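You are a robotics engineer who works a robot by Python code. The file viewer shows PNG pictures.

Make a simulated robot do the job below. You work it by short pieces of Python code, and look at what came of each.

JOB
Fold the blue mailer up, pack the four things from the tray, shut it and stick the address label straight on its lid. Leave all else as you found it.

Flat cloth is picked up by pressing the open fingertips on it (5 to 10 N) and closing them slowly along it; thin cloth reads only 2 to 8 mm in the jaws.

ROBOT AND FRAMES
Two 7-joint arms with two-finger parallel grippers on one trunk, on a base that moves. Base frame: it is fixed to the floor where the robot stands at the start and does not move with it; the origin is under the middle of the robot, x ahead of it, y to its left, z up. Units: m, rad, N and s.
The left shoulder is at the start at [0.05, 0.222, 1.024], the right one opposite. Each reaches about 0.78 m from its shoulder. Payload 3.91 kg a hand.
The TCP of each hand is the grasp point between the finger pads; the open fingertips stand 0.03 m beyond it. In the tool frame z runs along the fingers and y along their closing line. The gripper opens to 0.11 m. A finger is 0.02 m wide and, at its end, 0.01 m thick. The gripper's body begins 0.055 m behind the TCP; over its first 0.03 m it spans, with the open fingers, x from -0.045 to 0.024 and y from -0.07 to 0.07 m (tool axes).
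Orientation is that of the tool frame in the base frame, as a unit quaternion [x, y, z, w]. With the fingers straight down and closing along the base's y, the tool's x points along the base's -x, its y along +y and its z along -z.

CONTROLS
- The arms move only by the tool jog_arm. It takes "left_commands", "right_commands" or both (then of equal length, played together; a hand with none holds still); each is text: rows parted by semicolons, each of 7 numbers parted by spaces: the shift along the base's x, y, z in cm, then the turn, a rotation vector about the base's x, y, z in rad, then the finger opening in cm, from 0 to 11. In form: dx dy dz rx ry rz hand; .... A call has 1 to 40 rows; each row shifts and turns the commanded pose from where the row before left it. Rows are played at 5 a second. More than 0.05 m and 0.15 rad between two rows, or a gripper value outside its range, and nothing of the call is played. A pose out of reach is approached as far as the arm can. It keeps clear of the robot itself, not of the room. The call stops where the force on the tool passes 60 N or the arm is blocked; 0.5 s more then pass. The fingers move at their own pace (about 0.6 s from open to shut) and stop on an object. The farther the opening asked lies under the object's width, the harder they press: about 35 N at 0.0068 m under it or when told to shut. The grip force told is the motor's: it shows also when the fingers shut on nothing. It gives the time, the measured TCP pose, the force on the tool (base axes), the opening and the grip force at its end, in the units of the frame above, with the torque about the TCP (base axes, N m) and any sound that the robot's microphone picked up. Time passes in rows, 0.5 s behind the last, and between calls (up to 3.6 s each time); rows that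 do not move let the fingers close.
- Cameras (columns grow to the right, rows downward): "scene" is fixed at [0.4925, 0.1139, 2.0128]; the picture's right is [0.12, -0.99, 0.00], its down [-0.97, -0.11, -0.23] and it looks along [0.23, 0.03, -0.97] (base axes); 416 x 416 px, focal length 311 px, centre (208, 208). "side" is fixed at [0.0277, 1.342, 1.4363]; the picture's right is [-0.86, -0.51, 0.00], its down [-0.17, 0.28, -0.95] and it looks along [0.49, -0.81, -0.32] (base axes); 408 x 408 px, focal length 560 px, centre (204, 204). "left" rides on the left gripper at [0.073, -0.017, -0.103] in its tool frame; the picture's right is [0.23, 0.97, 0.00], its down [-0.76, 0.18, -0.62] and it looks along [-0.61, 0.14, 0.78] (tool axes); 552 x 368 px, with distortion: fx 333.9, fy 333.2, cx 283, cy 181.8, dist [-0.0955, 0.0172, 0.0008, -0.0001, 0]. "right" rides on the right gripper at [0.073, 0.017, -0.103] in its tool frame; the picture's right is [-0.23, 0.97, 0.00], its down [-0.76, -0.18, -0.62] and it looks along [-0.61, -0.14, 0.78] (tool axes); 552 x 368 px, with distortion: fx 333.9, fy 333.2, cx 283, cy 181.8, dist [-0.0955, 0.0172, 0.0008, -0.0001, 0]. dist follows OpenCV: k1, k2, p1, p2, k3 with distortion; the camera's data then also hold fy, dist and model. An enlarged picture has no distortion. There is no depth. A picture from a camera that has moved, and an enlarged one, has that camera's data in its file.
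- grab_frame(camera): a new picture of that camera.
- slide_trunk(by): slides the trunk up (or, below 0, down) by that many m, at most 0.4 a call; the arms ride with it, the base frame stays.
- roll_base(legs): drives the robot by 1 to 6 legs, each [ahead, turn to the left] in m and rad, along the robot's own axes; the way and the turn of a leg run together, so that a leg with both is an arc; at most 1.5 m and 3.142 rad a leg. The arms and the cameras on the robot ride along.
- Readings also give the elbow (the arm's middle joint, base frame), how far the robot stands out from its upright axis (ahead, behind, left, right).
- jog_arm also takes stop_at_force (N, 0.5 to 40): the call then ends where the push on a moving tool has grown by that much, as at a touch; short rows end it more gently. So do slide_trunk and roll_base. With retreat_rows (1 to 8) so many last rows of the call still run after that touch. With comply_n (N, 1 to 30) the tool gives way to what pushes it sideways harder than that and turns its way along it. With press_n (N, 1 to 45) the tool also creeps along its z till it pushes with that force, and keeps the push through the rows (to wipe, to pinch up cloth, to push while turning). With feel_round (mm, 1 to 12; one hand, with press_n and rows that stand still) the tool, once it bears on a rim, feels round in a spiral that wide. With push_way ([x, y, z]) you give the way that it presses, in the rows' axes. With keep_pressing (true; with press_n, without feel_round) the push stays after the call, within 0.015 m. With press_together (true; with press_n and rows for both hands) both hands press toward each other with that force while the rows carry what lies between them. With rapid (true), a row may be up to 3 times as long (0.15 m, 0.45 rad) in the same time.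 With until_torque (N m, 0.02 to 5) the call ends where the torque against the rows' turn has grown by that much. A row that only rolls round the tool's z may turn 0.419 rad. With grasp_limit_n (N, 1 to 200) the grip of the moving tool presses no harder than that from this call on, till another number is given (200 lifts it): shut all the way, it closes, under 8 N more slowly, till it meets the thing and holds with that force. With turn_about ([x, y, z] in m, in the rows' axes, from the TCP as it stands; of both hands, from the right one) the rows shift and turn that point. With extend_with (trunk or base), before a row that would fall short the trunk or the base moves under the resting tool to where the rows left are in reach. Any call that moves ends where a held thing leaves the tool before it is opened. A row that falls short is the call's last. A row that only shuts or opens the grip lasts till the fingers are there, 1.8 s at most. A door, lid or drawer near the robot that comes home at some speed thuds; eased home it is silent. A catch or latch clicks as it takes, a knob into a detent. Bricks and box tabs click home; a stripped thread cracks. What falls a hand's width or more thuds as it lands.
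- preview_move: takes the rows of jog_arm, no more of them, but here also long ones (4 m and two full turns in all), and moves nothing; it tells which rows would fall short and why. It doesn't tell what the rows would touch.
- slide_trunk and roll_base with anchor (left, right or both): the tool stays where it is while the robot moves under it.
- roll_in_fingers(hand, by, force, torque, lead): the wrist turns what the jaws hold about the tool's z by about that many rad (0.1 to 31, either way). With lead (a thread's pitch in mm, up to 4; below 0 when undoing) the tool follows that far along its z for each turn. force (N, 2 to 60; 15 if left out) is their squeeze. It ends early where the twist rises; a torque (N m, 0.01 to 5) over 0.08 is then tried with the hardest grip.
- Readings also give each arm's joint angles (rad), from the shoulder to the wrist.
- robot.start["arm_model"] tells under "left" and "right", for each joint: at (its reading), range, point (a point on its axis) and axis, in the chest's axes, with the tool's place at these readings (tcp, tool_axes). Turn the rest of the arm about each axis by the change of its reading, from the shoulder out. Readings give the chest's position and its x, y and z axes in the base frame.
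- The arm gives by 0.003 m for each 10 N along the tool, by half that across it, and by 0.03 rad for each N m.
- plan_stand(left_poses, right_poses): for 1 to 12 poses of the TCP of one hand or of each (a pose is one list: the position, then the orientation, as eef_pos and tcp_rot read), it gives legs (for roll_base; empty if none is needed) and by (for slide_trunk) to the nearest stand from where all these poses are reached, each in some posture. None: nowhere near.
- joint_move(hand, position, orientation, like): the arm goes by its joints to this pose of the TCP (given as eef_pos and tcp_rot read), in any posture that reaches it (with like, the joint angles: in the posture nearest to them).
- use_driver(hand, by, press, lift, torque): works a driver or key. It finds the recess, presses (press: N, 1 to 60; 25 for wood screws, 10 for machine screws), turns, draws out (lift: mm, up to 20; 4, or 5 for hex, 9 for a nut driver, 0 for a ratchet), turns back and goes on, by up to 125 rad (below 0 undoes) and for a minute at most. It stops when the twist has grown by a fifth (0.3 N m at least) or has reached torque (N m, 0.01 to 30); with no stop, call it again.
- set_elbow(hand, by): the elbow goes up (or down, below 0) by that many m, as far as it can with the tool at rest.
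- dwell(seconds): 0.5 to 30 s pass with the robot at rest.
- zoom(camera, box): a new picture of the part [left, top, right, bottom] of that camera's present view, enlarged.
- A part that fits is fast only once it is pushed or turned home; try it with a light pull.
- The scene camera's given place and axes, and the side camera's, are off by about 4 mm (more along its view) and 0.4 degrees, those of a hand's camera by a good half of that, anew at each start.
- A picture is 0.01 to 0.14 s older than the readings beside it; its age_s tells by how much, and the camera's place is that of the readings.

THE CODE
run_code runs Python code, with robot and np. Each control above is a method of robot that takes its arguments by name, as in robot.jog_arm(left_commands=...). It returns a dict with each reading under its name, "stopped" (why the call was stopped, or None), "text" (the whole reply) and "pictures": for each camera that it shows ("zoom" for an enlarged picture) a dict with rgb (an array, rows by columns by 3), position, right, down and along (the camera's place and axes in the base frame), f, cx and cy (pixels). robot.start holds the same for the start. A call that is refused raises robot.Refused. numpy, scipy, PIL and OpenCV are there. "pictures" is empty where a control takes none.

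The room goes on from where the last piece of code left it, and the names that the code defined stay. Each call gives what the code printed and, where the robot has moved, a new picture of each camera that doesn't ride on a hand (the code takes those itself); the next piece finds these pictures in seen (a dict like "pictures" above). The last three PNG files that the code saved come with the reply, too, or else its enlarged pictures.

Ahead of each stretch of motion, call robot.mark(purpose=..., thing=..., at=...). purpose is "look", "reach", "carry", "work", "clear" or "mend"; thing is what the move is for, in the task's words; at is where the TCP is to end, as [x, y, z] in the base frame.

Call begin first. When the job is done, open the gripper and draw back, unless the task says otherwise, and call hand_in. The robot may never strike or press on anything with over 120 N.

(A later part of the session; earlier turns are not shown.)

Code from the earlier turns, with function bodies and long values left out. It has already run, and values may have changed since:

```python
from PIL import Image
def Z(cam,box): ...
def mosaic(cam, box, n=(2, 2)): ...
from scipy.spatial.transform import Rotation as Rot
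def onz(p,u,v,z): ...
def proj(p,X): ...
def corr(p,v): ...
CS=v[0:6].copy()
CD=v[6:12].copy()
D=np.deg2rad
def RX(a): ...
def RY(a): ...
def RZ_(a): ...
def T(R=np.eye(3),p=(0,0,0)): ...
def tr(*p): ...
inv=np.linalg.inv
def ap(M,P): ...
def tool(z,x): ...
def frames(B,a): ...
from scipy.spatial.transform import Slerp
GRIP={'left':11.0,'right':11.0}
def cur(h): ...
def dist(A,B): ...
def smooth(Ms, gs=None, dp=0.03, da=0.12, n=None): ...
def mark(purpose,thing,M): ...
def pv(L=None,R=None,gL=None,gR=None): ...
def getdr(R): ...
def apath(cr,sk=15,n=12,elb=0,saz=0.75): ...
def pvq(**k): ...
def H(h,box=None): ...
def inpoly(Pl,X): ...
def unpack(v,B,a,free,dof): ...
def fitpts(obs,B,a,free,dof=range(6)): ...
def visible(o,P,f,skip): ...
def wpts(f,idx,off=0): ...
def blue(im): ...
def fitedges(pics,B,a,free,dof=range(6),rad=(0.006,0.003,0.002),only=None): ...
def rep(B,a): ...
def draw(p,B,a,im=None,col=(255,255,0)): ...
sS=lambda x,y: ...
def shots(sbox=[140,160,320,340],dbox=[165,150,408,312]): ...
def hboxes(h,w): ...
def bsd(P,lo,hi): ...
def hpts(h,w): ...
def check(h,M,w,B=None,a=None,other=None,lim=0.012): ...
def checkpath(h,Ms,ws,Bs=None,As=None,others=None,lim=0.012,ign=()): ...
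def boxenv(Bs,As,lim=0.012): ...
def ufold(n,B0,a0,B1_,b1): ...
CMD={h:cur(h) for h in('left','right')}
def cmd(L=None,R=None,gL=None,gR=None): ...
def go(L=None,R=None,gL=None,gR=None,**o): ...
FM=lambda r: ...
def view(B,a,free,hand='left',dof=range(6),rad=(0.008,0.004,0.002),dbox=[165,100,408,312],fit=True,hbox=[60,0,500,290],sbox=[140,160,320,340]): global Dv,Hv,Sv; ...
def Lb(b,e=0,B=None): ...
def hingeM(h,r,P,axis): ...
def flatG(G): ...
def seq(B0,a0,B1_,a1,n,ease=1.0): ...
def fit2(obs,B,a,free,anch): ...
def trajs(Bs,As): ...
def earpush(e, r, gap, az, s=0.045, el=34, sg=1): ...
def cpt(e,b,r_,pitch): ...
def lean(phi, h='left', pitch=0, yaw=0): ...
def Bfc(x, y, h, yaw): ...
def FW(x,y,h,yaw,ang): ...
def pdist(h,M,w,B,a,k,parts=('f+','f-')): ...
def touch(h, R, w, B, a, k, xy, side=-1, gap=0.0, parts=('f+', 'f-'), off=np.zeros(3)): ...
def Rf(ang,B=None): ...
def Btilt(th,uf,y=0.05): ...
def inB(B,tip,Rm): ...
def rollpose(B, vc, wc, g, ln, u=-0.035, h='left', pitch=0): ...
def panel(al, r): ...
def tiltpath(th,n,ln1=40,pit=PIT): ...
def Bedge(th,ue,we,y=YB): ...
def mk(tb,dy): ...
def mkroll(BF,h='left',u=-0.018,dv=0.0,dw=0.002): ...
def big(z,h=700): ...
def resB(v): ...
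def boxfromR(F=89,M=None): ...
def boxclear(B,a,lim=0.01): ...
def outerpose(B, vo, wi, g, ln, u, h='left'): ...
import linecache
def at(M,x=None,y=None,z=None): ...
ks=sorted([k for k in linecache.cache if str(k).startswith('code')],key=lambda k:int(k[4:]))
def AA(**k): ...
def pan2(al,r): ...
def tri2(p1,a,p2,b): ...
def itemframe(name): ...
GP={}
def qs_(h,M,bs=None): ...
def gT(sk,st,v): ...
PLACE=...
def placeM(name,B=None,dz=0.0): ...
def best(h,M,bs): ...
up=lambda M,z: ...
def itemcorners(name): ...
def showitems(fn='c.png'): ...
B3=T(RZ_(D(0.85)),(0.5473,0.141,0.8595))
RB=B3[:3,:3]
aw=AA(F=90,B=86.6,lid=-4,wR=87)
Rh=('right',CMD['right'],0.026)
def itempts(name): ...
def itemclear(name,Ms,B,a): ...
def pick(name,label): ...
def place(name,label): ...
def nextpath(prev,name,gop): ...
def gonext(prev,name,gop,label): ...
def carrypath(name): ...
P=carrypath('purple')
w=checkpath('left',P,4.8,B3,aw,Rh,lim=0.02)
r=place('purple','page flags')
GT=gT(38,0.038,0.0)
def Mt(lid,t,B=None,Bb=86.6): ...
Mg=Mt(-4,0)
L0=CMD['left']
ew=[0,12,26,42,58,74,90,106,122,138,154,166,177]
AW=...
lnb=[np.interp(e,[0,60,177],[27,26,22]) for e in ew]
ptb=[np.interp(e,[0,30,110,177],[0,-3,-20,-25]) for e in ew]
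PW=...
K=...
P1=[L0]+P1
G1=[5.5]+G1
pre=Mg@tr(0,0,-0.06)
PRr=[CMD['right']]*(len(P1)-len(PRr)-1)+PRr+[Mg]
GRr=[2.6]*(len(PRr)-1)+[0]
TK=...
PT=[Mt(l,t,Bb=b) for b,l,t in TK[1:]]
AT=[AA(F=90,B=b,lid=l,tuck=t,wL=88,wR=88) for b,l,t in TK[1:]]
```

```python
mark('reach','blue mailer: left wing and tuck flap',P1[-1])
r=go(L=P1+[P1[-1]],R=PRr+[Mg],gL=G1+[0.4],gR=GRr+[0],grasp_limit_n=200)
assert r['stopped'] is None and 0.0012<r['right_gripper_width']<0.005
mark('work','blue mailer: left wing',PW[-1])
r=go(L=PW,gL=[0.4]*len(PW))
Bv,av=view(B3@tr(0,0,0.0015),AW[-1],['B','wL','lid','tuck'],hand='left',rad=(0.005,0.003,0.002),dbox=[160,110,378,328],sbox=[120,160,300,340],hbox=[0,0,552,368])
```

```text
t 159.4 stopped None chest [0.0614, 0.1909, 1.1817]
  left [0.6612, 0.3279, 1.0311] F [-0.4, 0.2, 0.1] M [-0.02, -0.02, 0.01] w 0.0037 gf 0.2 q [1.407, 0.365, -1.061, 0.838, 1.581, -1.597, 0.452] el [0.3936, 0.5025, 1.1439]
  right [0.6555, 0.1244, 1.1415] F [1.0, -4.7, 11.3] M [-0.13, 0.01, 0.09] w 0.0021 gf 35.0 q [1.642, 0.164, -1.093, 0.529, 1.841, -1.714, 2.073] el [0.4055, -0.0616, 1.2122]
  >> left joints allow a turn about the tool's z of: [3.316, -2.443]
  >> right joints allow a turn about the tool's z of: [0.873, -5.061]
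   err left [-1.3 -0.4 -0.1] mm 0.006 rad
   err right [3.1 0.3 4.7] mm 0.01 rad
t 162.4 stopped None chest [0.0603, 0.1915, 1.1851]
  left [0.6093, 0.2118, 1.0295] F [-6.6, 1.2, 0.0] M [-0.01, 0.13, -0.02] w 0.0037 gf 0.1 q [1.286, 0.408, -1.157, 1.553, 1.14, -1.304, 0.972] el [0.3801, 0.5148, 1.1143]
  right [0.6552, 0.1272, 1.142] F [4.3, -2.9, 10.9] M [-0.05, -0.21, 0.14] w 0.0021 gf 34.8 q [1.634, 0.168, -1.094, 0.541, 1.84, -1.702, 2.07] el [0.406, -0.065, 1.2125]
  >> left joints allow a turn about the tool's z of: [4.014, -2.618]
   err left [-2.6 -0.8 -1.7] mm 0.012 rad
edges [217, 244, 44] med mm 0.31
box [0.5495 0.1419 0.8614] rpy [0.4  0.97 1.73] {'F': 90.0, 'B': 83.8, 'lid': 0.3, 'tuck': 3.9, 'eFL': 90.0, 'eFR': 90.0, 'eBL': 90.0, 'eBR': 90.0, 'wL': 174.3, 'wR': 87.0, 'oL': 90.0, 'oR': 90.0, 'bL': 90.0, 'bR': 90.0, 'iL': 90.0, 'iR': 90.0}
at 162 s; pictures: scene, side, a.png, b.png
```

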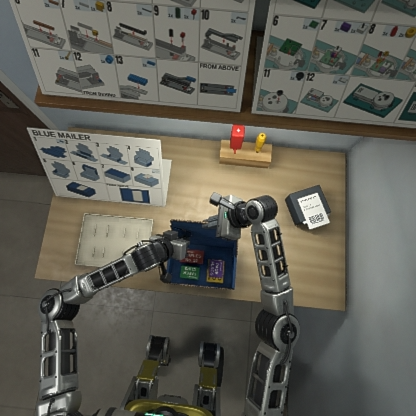

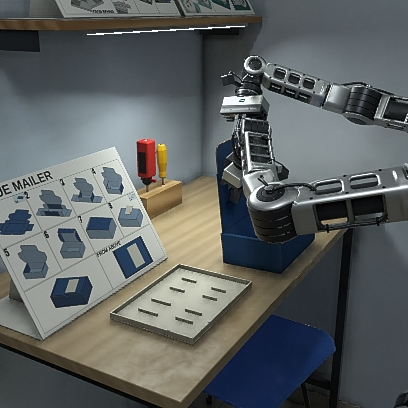

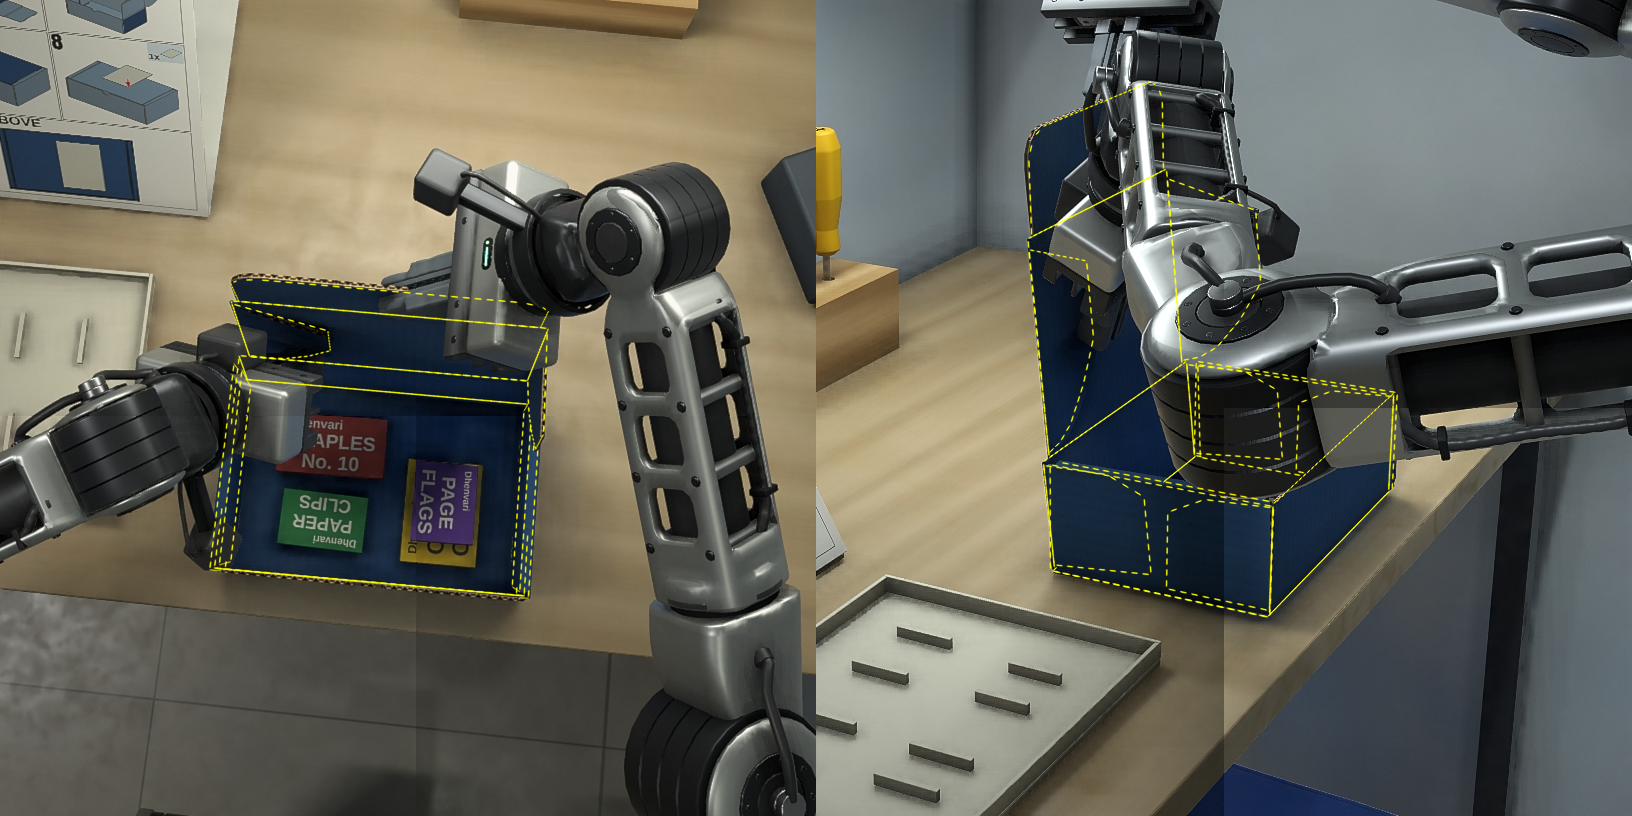

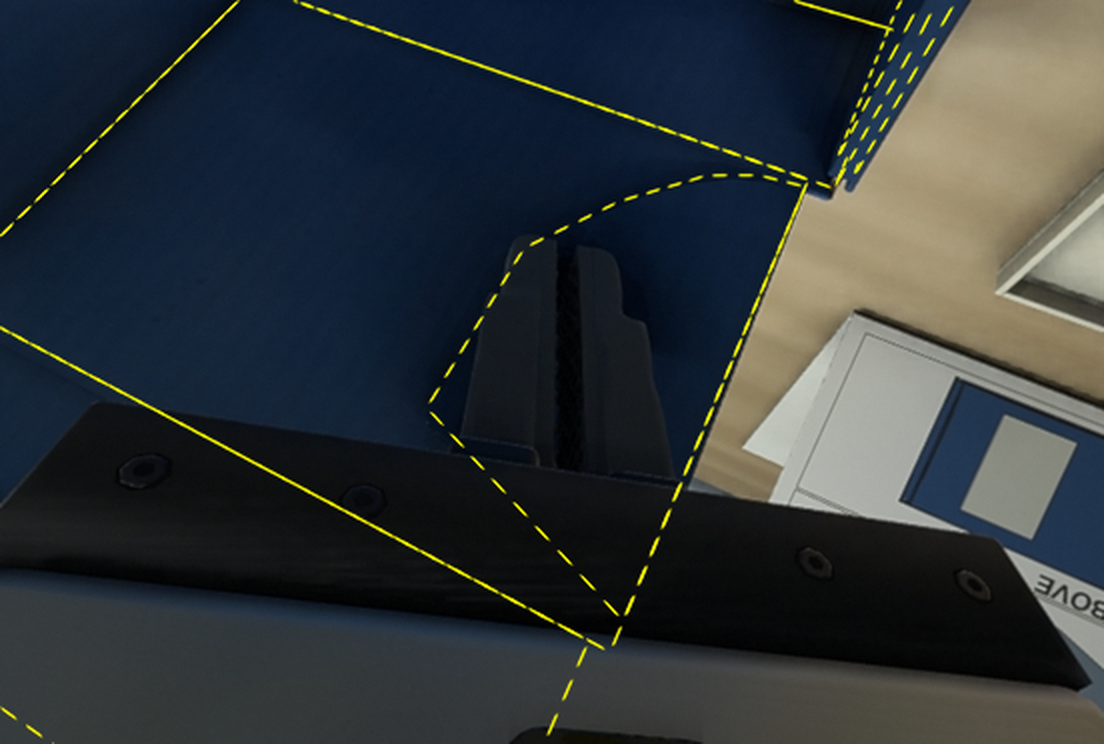

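```python
B3=T(RZ_(D(1.2)),(0.549,0.141,0.8595));RB=B3[:3,:3]
GT=tr(0.004,0.0,0)@gT(38,0.038,0.0)
print(Mt(-2,2,Bb=85)[:3,3],cur('right')[:3,3])
TK=[(86.6,-3,1),(88,-1.5,5),(89.5,0.5,9),(90.5,2.5,13.5),(91,4,19),(91,5,26),(91,5,34),(91,5,42),(91,5,50),(91,5,58),(91,5,66),(91,5,74),(91,5,82),(91,6,89),(91,7,95),(91,9,100)]
PT=[Mt(l,t,Bb=b) for b,l,t in TK];AT=[AA(F=90,B=b,lid=l,tuck=t,wL=88,wR=87) for b,l,t in TK]
def closeR(p,ln=14):return RB@RY(D(-p))@RX(D(-ln))@tool((0,0,-1),(0,1,0))
Mw=T(closeR(-5,20),(0.55,0.30,1.13))
K=[CMD['left'],inB(B3,(0.04,0.075,0.153),RY(D(-24))@lean(23)),inB(B3,(0.005,0.125,0.175),RY(D(-20))@lean(26)),None,Mw]
K[3]=smooth([K[2],Mw],n=3)[0];K[3][:3,3]=(0.545,0.305,1.095)
PLl=smooth(K,dp=0.035,da=0.14);print(len(PLl))
PRr=[Mt(-3.5,0.5,Bb=86)]*4+PT;n=max(len(PRr),len(PLl));AT2=[AT[0]]*4+AT
PLl+=[PLl[-1]]*(n-len(PLl))
GLl=[0.4]*5+[round(min(6.0,0.4+0.56*k),2) for k in range(1,n-4)]
checkpath('left',PLl[3:],GLl[3:],B3,AT2[3:],[('right',M,0.003) for M in PRr[3:]],lim=0.02)
checkpath('right',PRr,0.3,B3,AT2,lim=0.015,ign=('f+:tuck','f-:tuck'))
print(max(dist(a_,b_)[1] for a_,b_ in zip([CMD['right']]+PRr[:-1],PRr)))
assert pv(L=PLl,R=PRr,gL=GLl,gR=[0]*n)
mark('work','blue mailer: tuck flap',PRr[-1])
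r=go(L=PLl,R=PRr,gL=GLl,gR=[0]*n)
Bv,av=view(B3@tr(0,0,0.0015),AT[-1],['B','wL','wR','lid','tuck'],hand='left',rad=(0.005,0.003,0.002),dbox=[160,110,378,328],sbox=[120,160,300,340],hbox=[0,0,552,368])
```

```text
[0.653  0.1247 1.141 ] [0.6552 0.1272 1.142 ]
14
 clearance left (mm,row): {}
 clearance right (mm,row): {}
0.13962634015954653
preview: every row is in reach
t 167.6 stopped None chest [0.0608, 0.1912, 1.1821]
  left [0.5486, 0.2996, 1.1285] F [0.4, -0.1, 0.1] M [-0.02, -0.01, 0.02] w 0.0601 gf 0.1 q [1.522, 0.513, -1.065, 1.407, 1.733, -1.817, -0.581] el [0.379, 0.5456, 1.1804]
  right [0.5344, 0.1239, 1.0533] F [0.4, 0.5, 3.0] M [-0.04, 0.01, 0.16] w 0.0023 gf 35.1 q [0.218, 0.557, -0.572, 2.035, -0.517, -0.021, 2.466] el [0.1849, -0.1782, 0.931]
  >> left joints allow a turn about the tool's z of: [2.443, -3.665]
  >> right joints allow a turn about the tool's z of: [2.618, -6.283]
   err left [-1.4 -0.4 -1.5] mm 0.008 rad
   err right [-1.   1.7  0.9] mm 0.011 rad
edges [153, 221, 126] med mm 0.32
box [0.5497 0.1426 0.8606] rpy [-0.32  0.15  1.25] {'F': 90.0, 'B': 91.6, 'lid': 10.0, 'tuck': 98.1, 'eFL': 90.0, 'eFR': 90.0, 'eBL': 90.0, 'eBR': 90.0, 'wL': 89.3, 'wR': 84.7, 'oL': 90.0, 'oR': 90.0, 'bL': 90.0, 'bR': 90.0, 'iL': 90.0, 'iR': 90.0}
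at 168 s; pictures: scene, side, a.png, b.png
```

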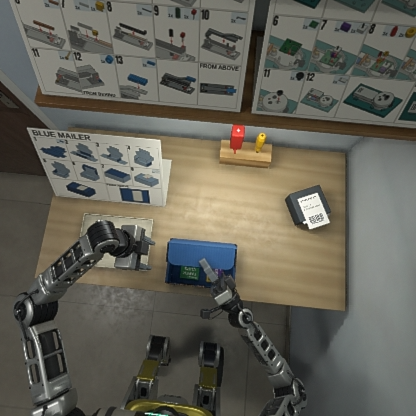

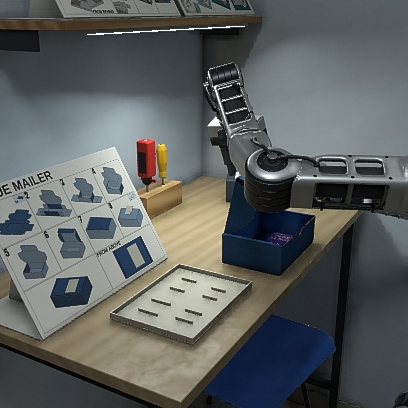

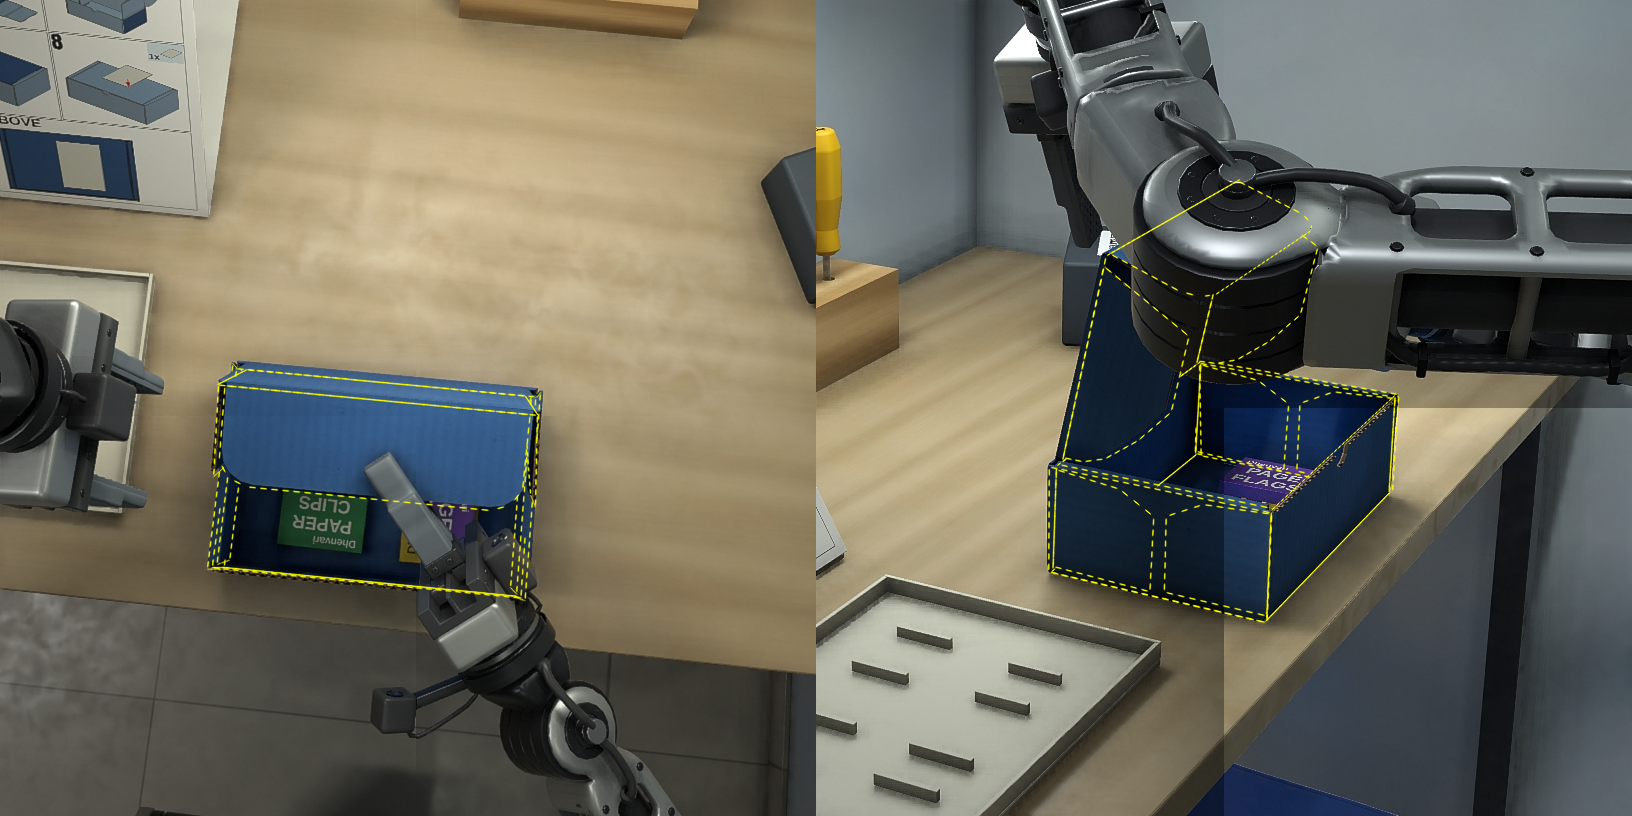

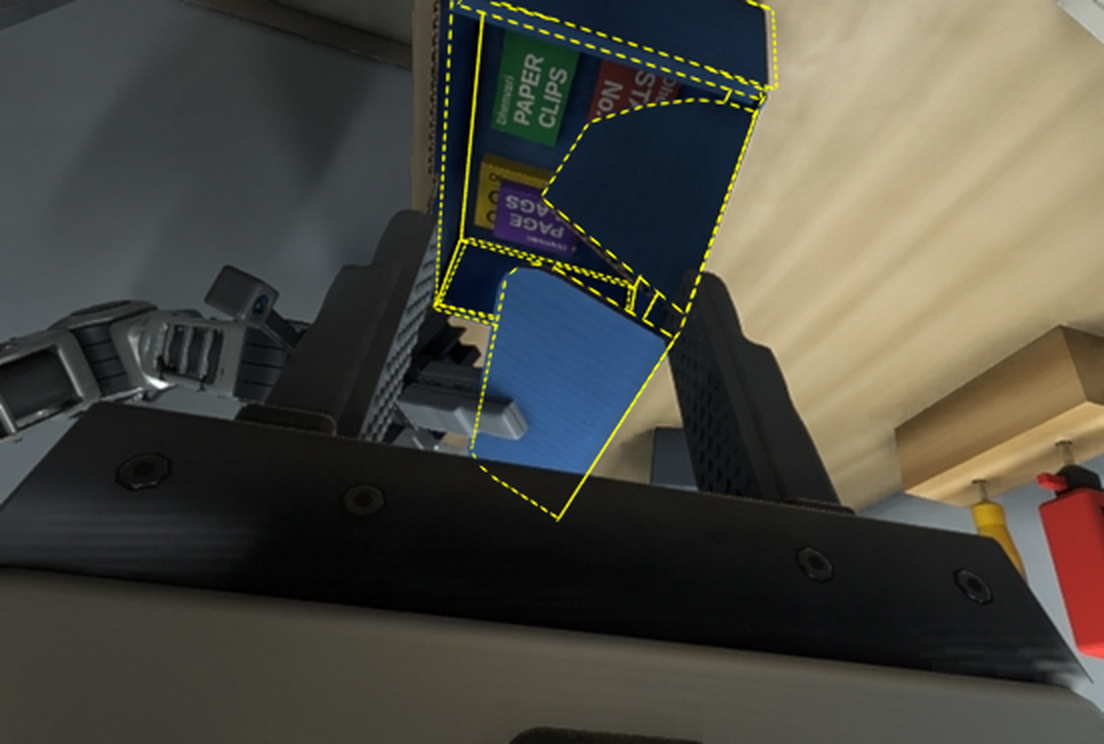

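```python
z1=corr(Z('scene',[218,238,250,270]),CS);z2=corr(Z('scene',[152,232,184,264]),CS)
def up2(p,s=2):
    q=dict(p);q['rgb']=np.array(Image.fromarray(p['rgb']).resize((p['rgb'].shape[1]*s,p['rgb'].shape[0]*s),Image.LANCZOS));q['f']=p['f']*s
    if 'fy' in p and p['fy'] is not None:q['fy']=p['fy']*s
    q['cx']=(p['cx']+0.5)*s-0.5;q['cy']=(p['cy']+0.5)*s-0.5;return q
Image.fromarray(np.hstack([up2(z2)['rgb'],up2(z1)['rgb']])).save('a.png')
Image.fromarray(big(H('right'),736)).save('b.png')
for e in(83,85,87,89):
    f=frames(Bv,av|{'wR':e});print(e,proj(up2(z1),ap(f['wR'],np.array([(0.137,0,0),(0.114,-0.064,0),(0.062,-0.064,0)]))).round(0).tolist())
```

```text
83 [[472.0, 300.0], [477.0, 823.0], [450.0, 754.0]]
85 [[472.0, 300.0], [458.0, 823.0], [432.0, 755.0]]
87 [[472.0, 300.0], [440.0, 823.0], [414.0, 754.0]]
89 [[472.0, 300.0], [421.0, 821.0], [396.0, 753.0]]
at 168 s; pictures: a.png, b.png
```

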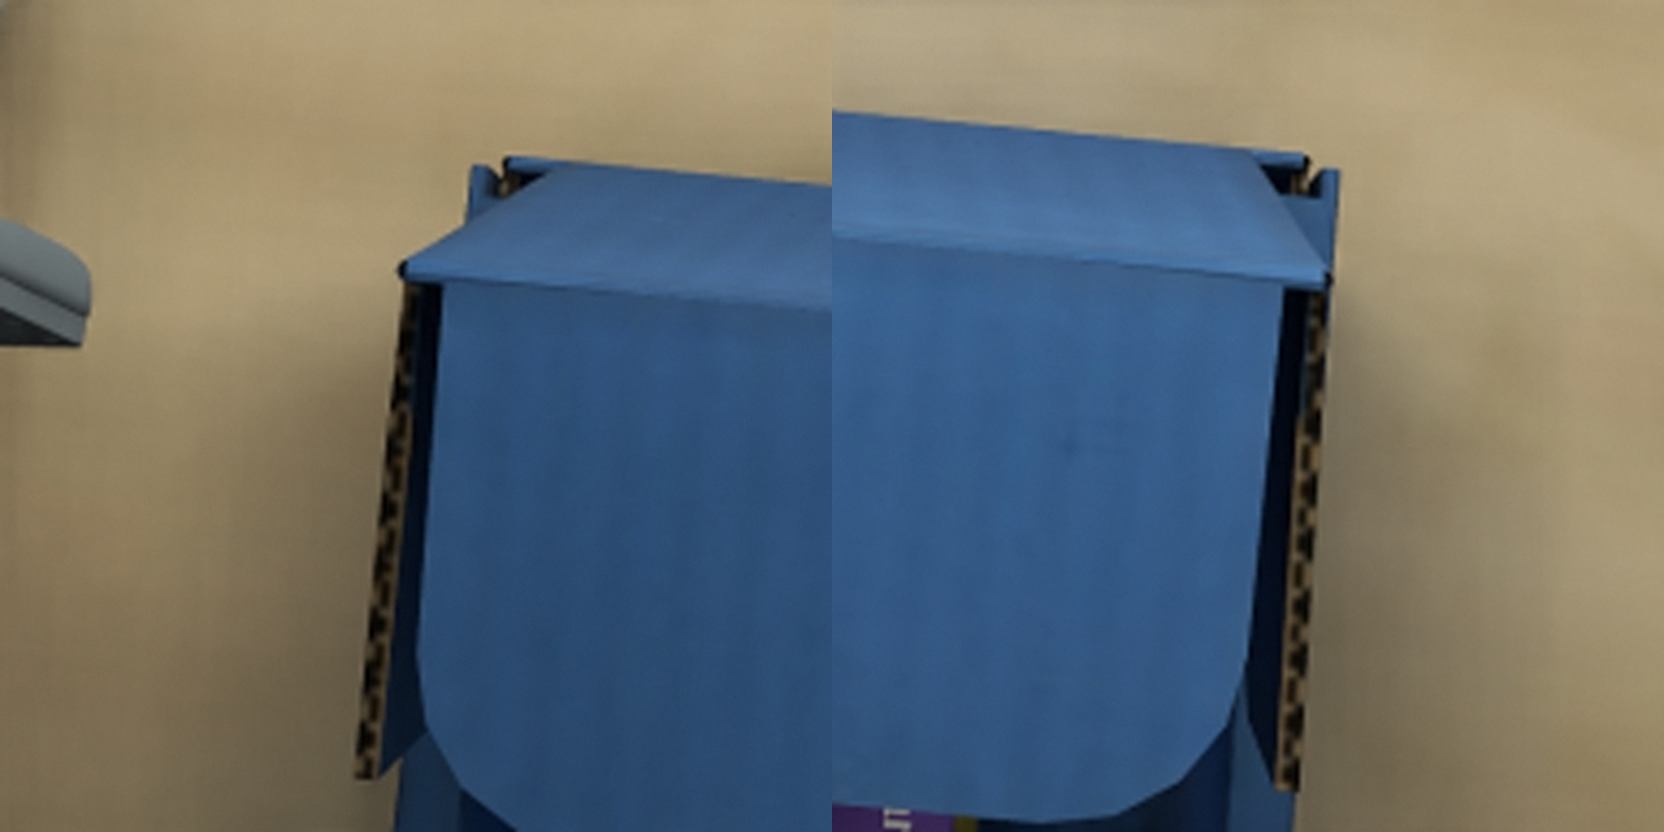

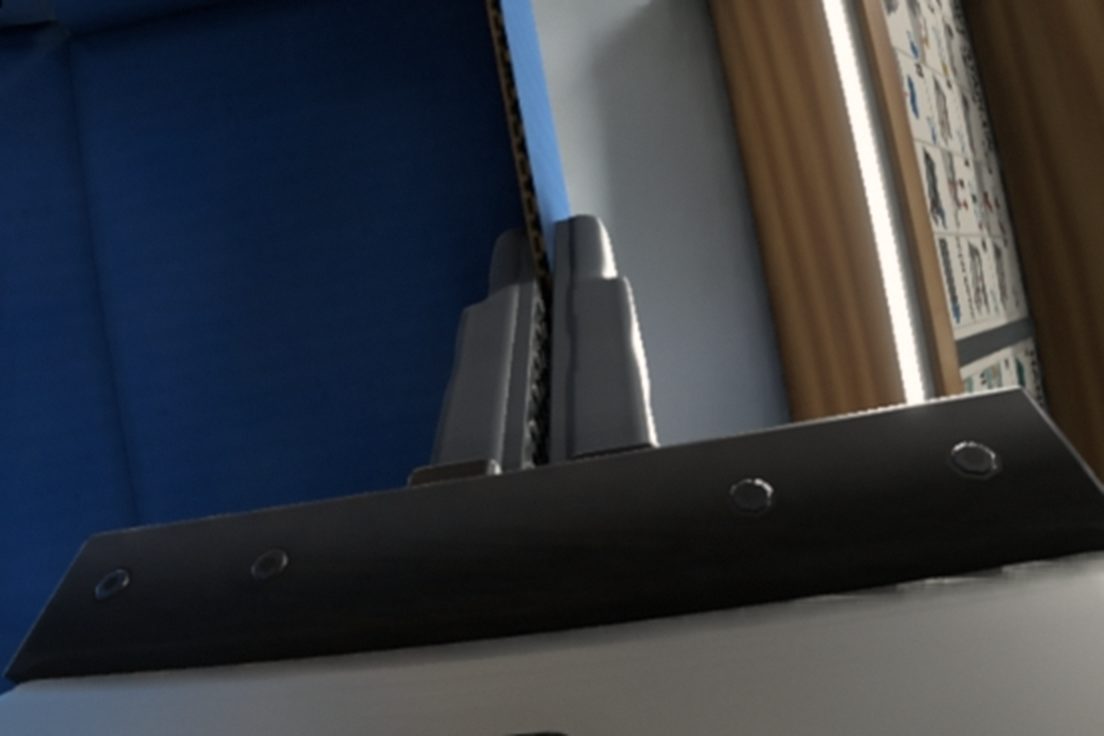

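```python
zl=corr(Z('scene',[278,175,338,235]),CS)
Image.fromarray(up2(zl,3)['rgb']).save('a.png')
zs_=Z('scene',[25,125,175,215]);Image.fromarray(big(zs_,1000)).save('b.png')
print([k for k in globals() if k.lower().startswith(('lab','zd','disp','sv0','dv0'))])
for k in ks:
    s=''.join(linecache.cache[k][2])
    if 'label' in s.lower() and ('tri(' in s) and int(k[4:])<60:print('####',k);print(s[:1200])
```

```text
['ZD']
at 168 s; pictures: a.png, b.png
```

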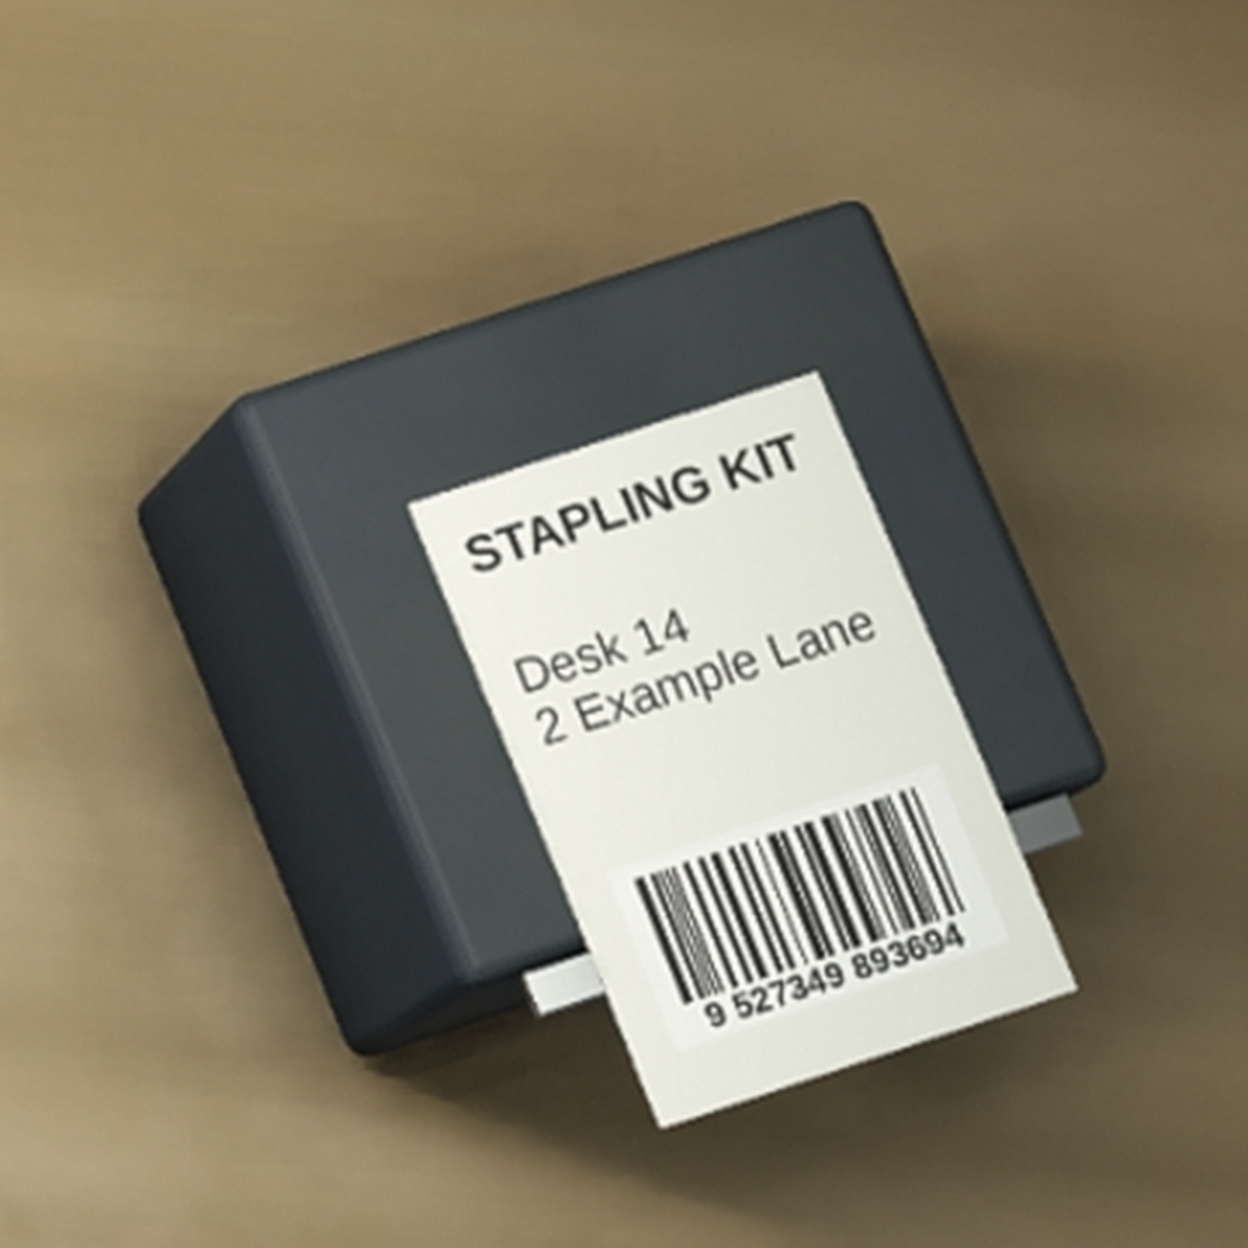

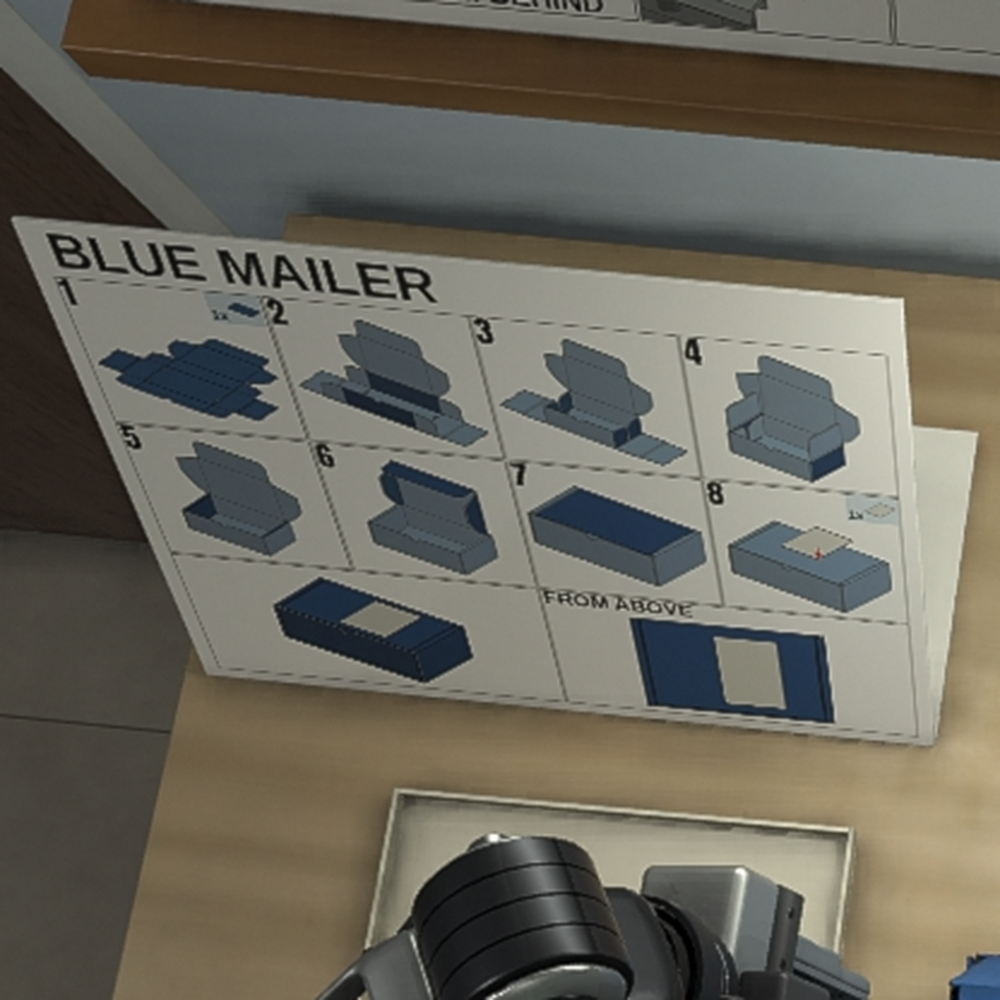

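```python
dm=corr(mosaic('side',[200,90,400,290],(2,2)),CD);zl3=up2(zl,3)
LS=[(408,503),(817,371),(1078,988),(661,1129)];LD=[(960,361),(963,333),(1106,337),(1107,365)]
LC=[]
for a_,b_ in zip(LS,LD):
    x,e=tri2(zl3,a_,dm,np.array(b_)-(816,0));LC.append(x);print(x,round(e*1000,1))
LC=np.array(LC);print([round(np.linalg.norm(LC[i]-LC[(i+1)%4]),4) for i in range(4)])
ax=(LC[0]-LC[3]+LC[1]-LC[2])/2;print('yaw',np.degrees(np.arctan2(ax[1],ax[0])),LC.mean(0))
x,e=tri2(zl3,(540,1015),dm,(1076-816,369));print('strip',x,e)
zL=LC[:,2].mean()
for nm,uv in(('disp front-left',(470,985)),('disp front-right',(1103,778))):print(nm,onz(zl3,*uv,zL-0.002))
```

```text
[ 0.8157 -0.1721  0.9324] 1.4
[ 0.848  -0.2405  0.9335] 0.3
[ 0.7442 -0.2884  0.9334] 0.4
[ 0.7121 -0.2197  0.9325] 0.1
[np.float64(0.0757), np.float64(0.1144), np.float64(0.0759), np.float64(0.114)]
yaw 24.714967591745182 [ 0.78   -0.2302  0.933 ]
strip [ 0.729  -0.1988  0.9322] 0.0008478378165910422
disp front-left [ 0.7334 -0.1869  0.931 ]
disp front-right [ 0.782  -0.2925  0.931 ]
at 168 s; pictures: 723_zoom.png, 724_zoom.png, 725_zoom.png
```

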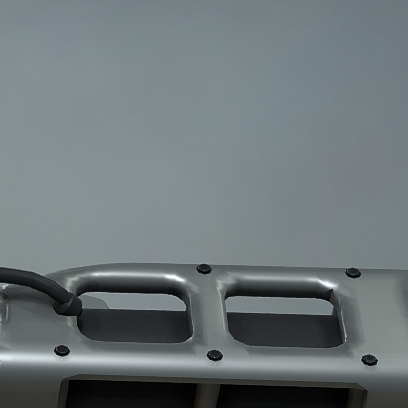

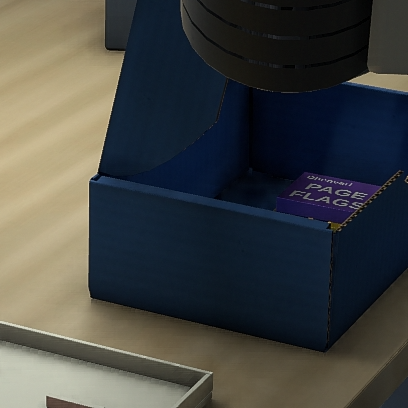

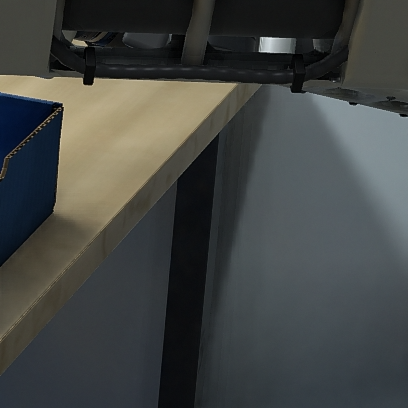

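```python
B3=T(RZ_(D(1.25)),(0.5495,0.1415,0.8595));RB=B3[:3,:3]
TK2=[(91,14,96),(91,19.5,90),(91,25,84),(91,30.5,78),(91,36,72),(91,41,66)]
PT2=[tr(0,0,0.0005)@Mt(l,t,Bb=b) for b,l,t in TK2];AT=[AA(F=90,B=b,lid=l,tuck=t,wL=89,wR=88) for b,l,t in TK2]
checkpath('right',PT2,0.3,B3,AT,('left',CMD['left'],0.06),lim=0.015,ign=('f+:tuck','f-:tuck'))
assert pv(R=PT2,gR=[0]*6)
mark('work','blue mailer: lid',PT2[-1])
r=go(R=PT2,gR=[0]*6)
Bv,av=view(B3@tr(0,0,0.0015),AT[-1],['B','wL','wR','lid','tuck'],hand='left',rad=(0.005,0.003,0.002),dbox=[160,110,378,328],sbox=[120,160,300,340],hbox=[0,0,552,368])
Image.fromarray(big(Z('scene',[155,222,245,312]),900)).save('c.png')
```

```text
clearance right (mm,row): {}
preview: every row is in reach
t 169.3 stopped None chest [0.061, 0.1912, 1.1821]
  left [0.5507, 0.2986, 1.1287] F [-0.2, 0.1, 0.5] M [0.0, 0.02, 0.0] w 0.0601 gf 0.1 q [1.522, 0.51, -1.065, 1.403, 1.733, -1.817, -0.581] el [0.3798, 0.5442, 1.1811]
  right [0.4644, 0.1216, 1.0201] F [1.1, 0.9, 0.8] M [0.13, -0.05, -0.13] w 0.0023 gf 34.5 q [-0.105, 0.536, -0.483, 2.201, -0.562, 0.016, 2.36] el [0.1018, -0.176, 0.9208]
  >> right joints allow a turn about the tool's z of: [4.014, -6.283]
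   err right [ 0.5  0.4 -0.1] mm 0.008 rad
edges [187, 259, 41] med mm 0.33
box [0.5501 0.1421 0.8601] rpy [-0.03  0.07  1.14] {'F': 90.0, 'B': 89.7, 'lid': 43.8, 'tuck': 61.8, 'eFL': 90.0, 'eFR': 90.0, 'eBL': 90.0, 'eBR': 90.0, 'wL': 93.7, 'wR': 88.8, 'oL': 90.0, 'oR': 90.0, 'bL': 90.0, 'bR': 90.0, 'iL': 90.0, 'iR': 90.0}
at 169 s; pictures: scene, side, a.png, b.png, c.png
```

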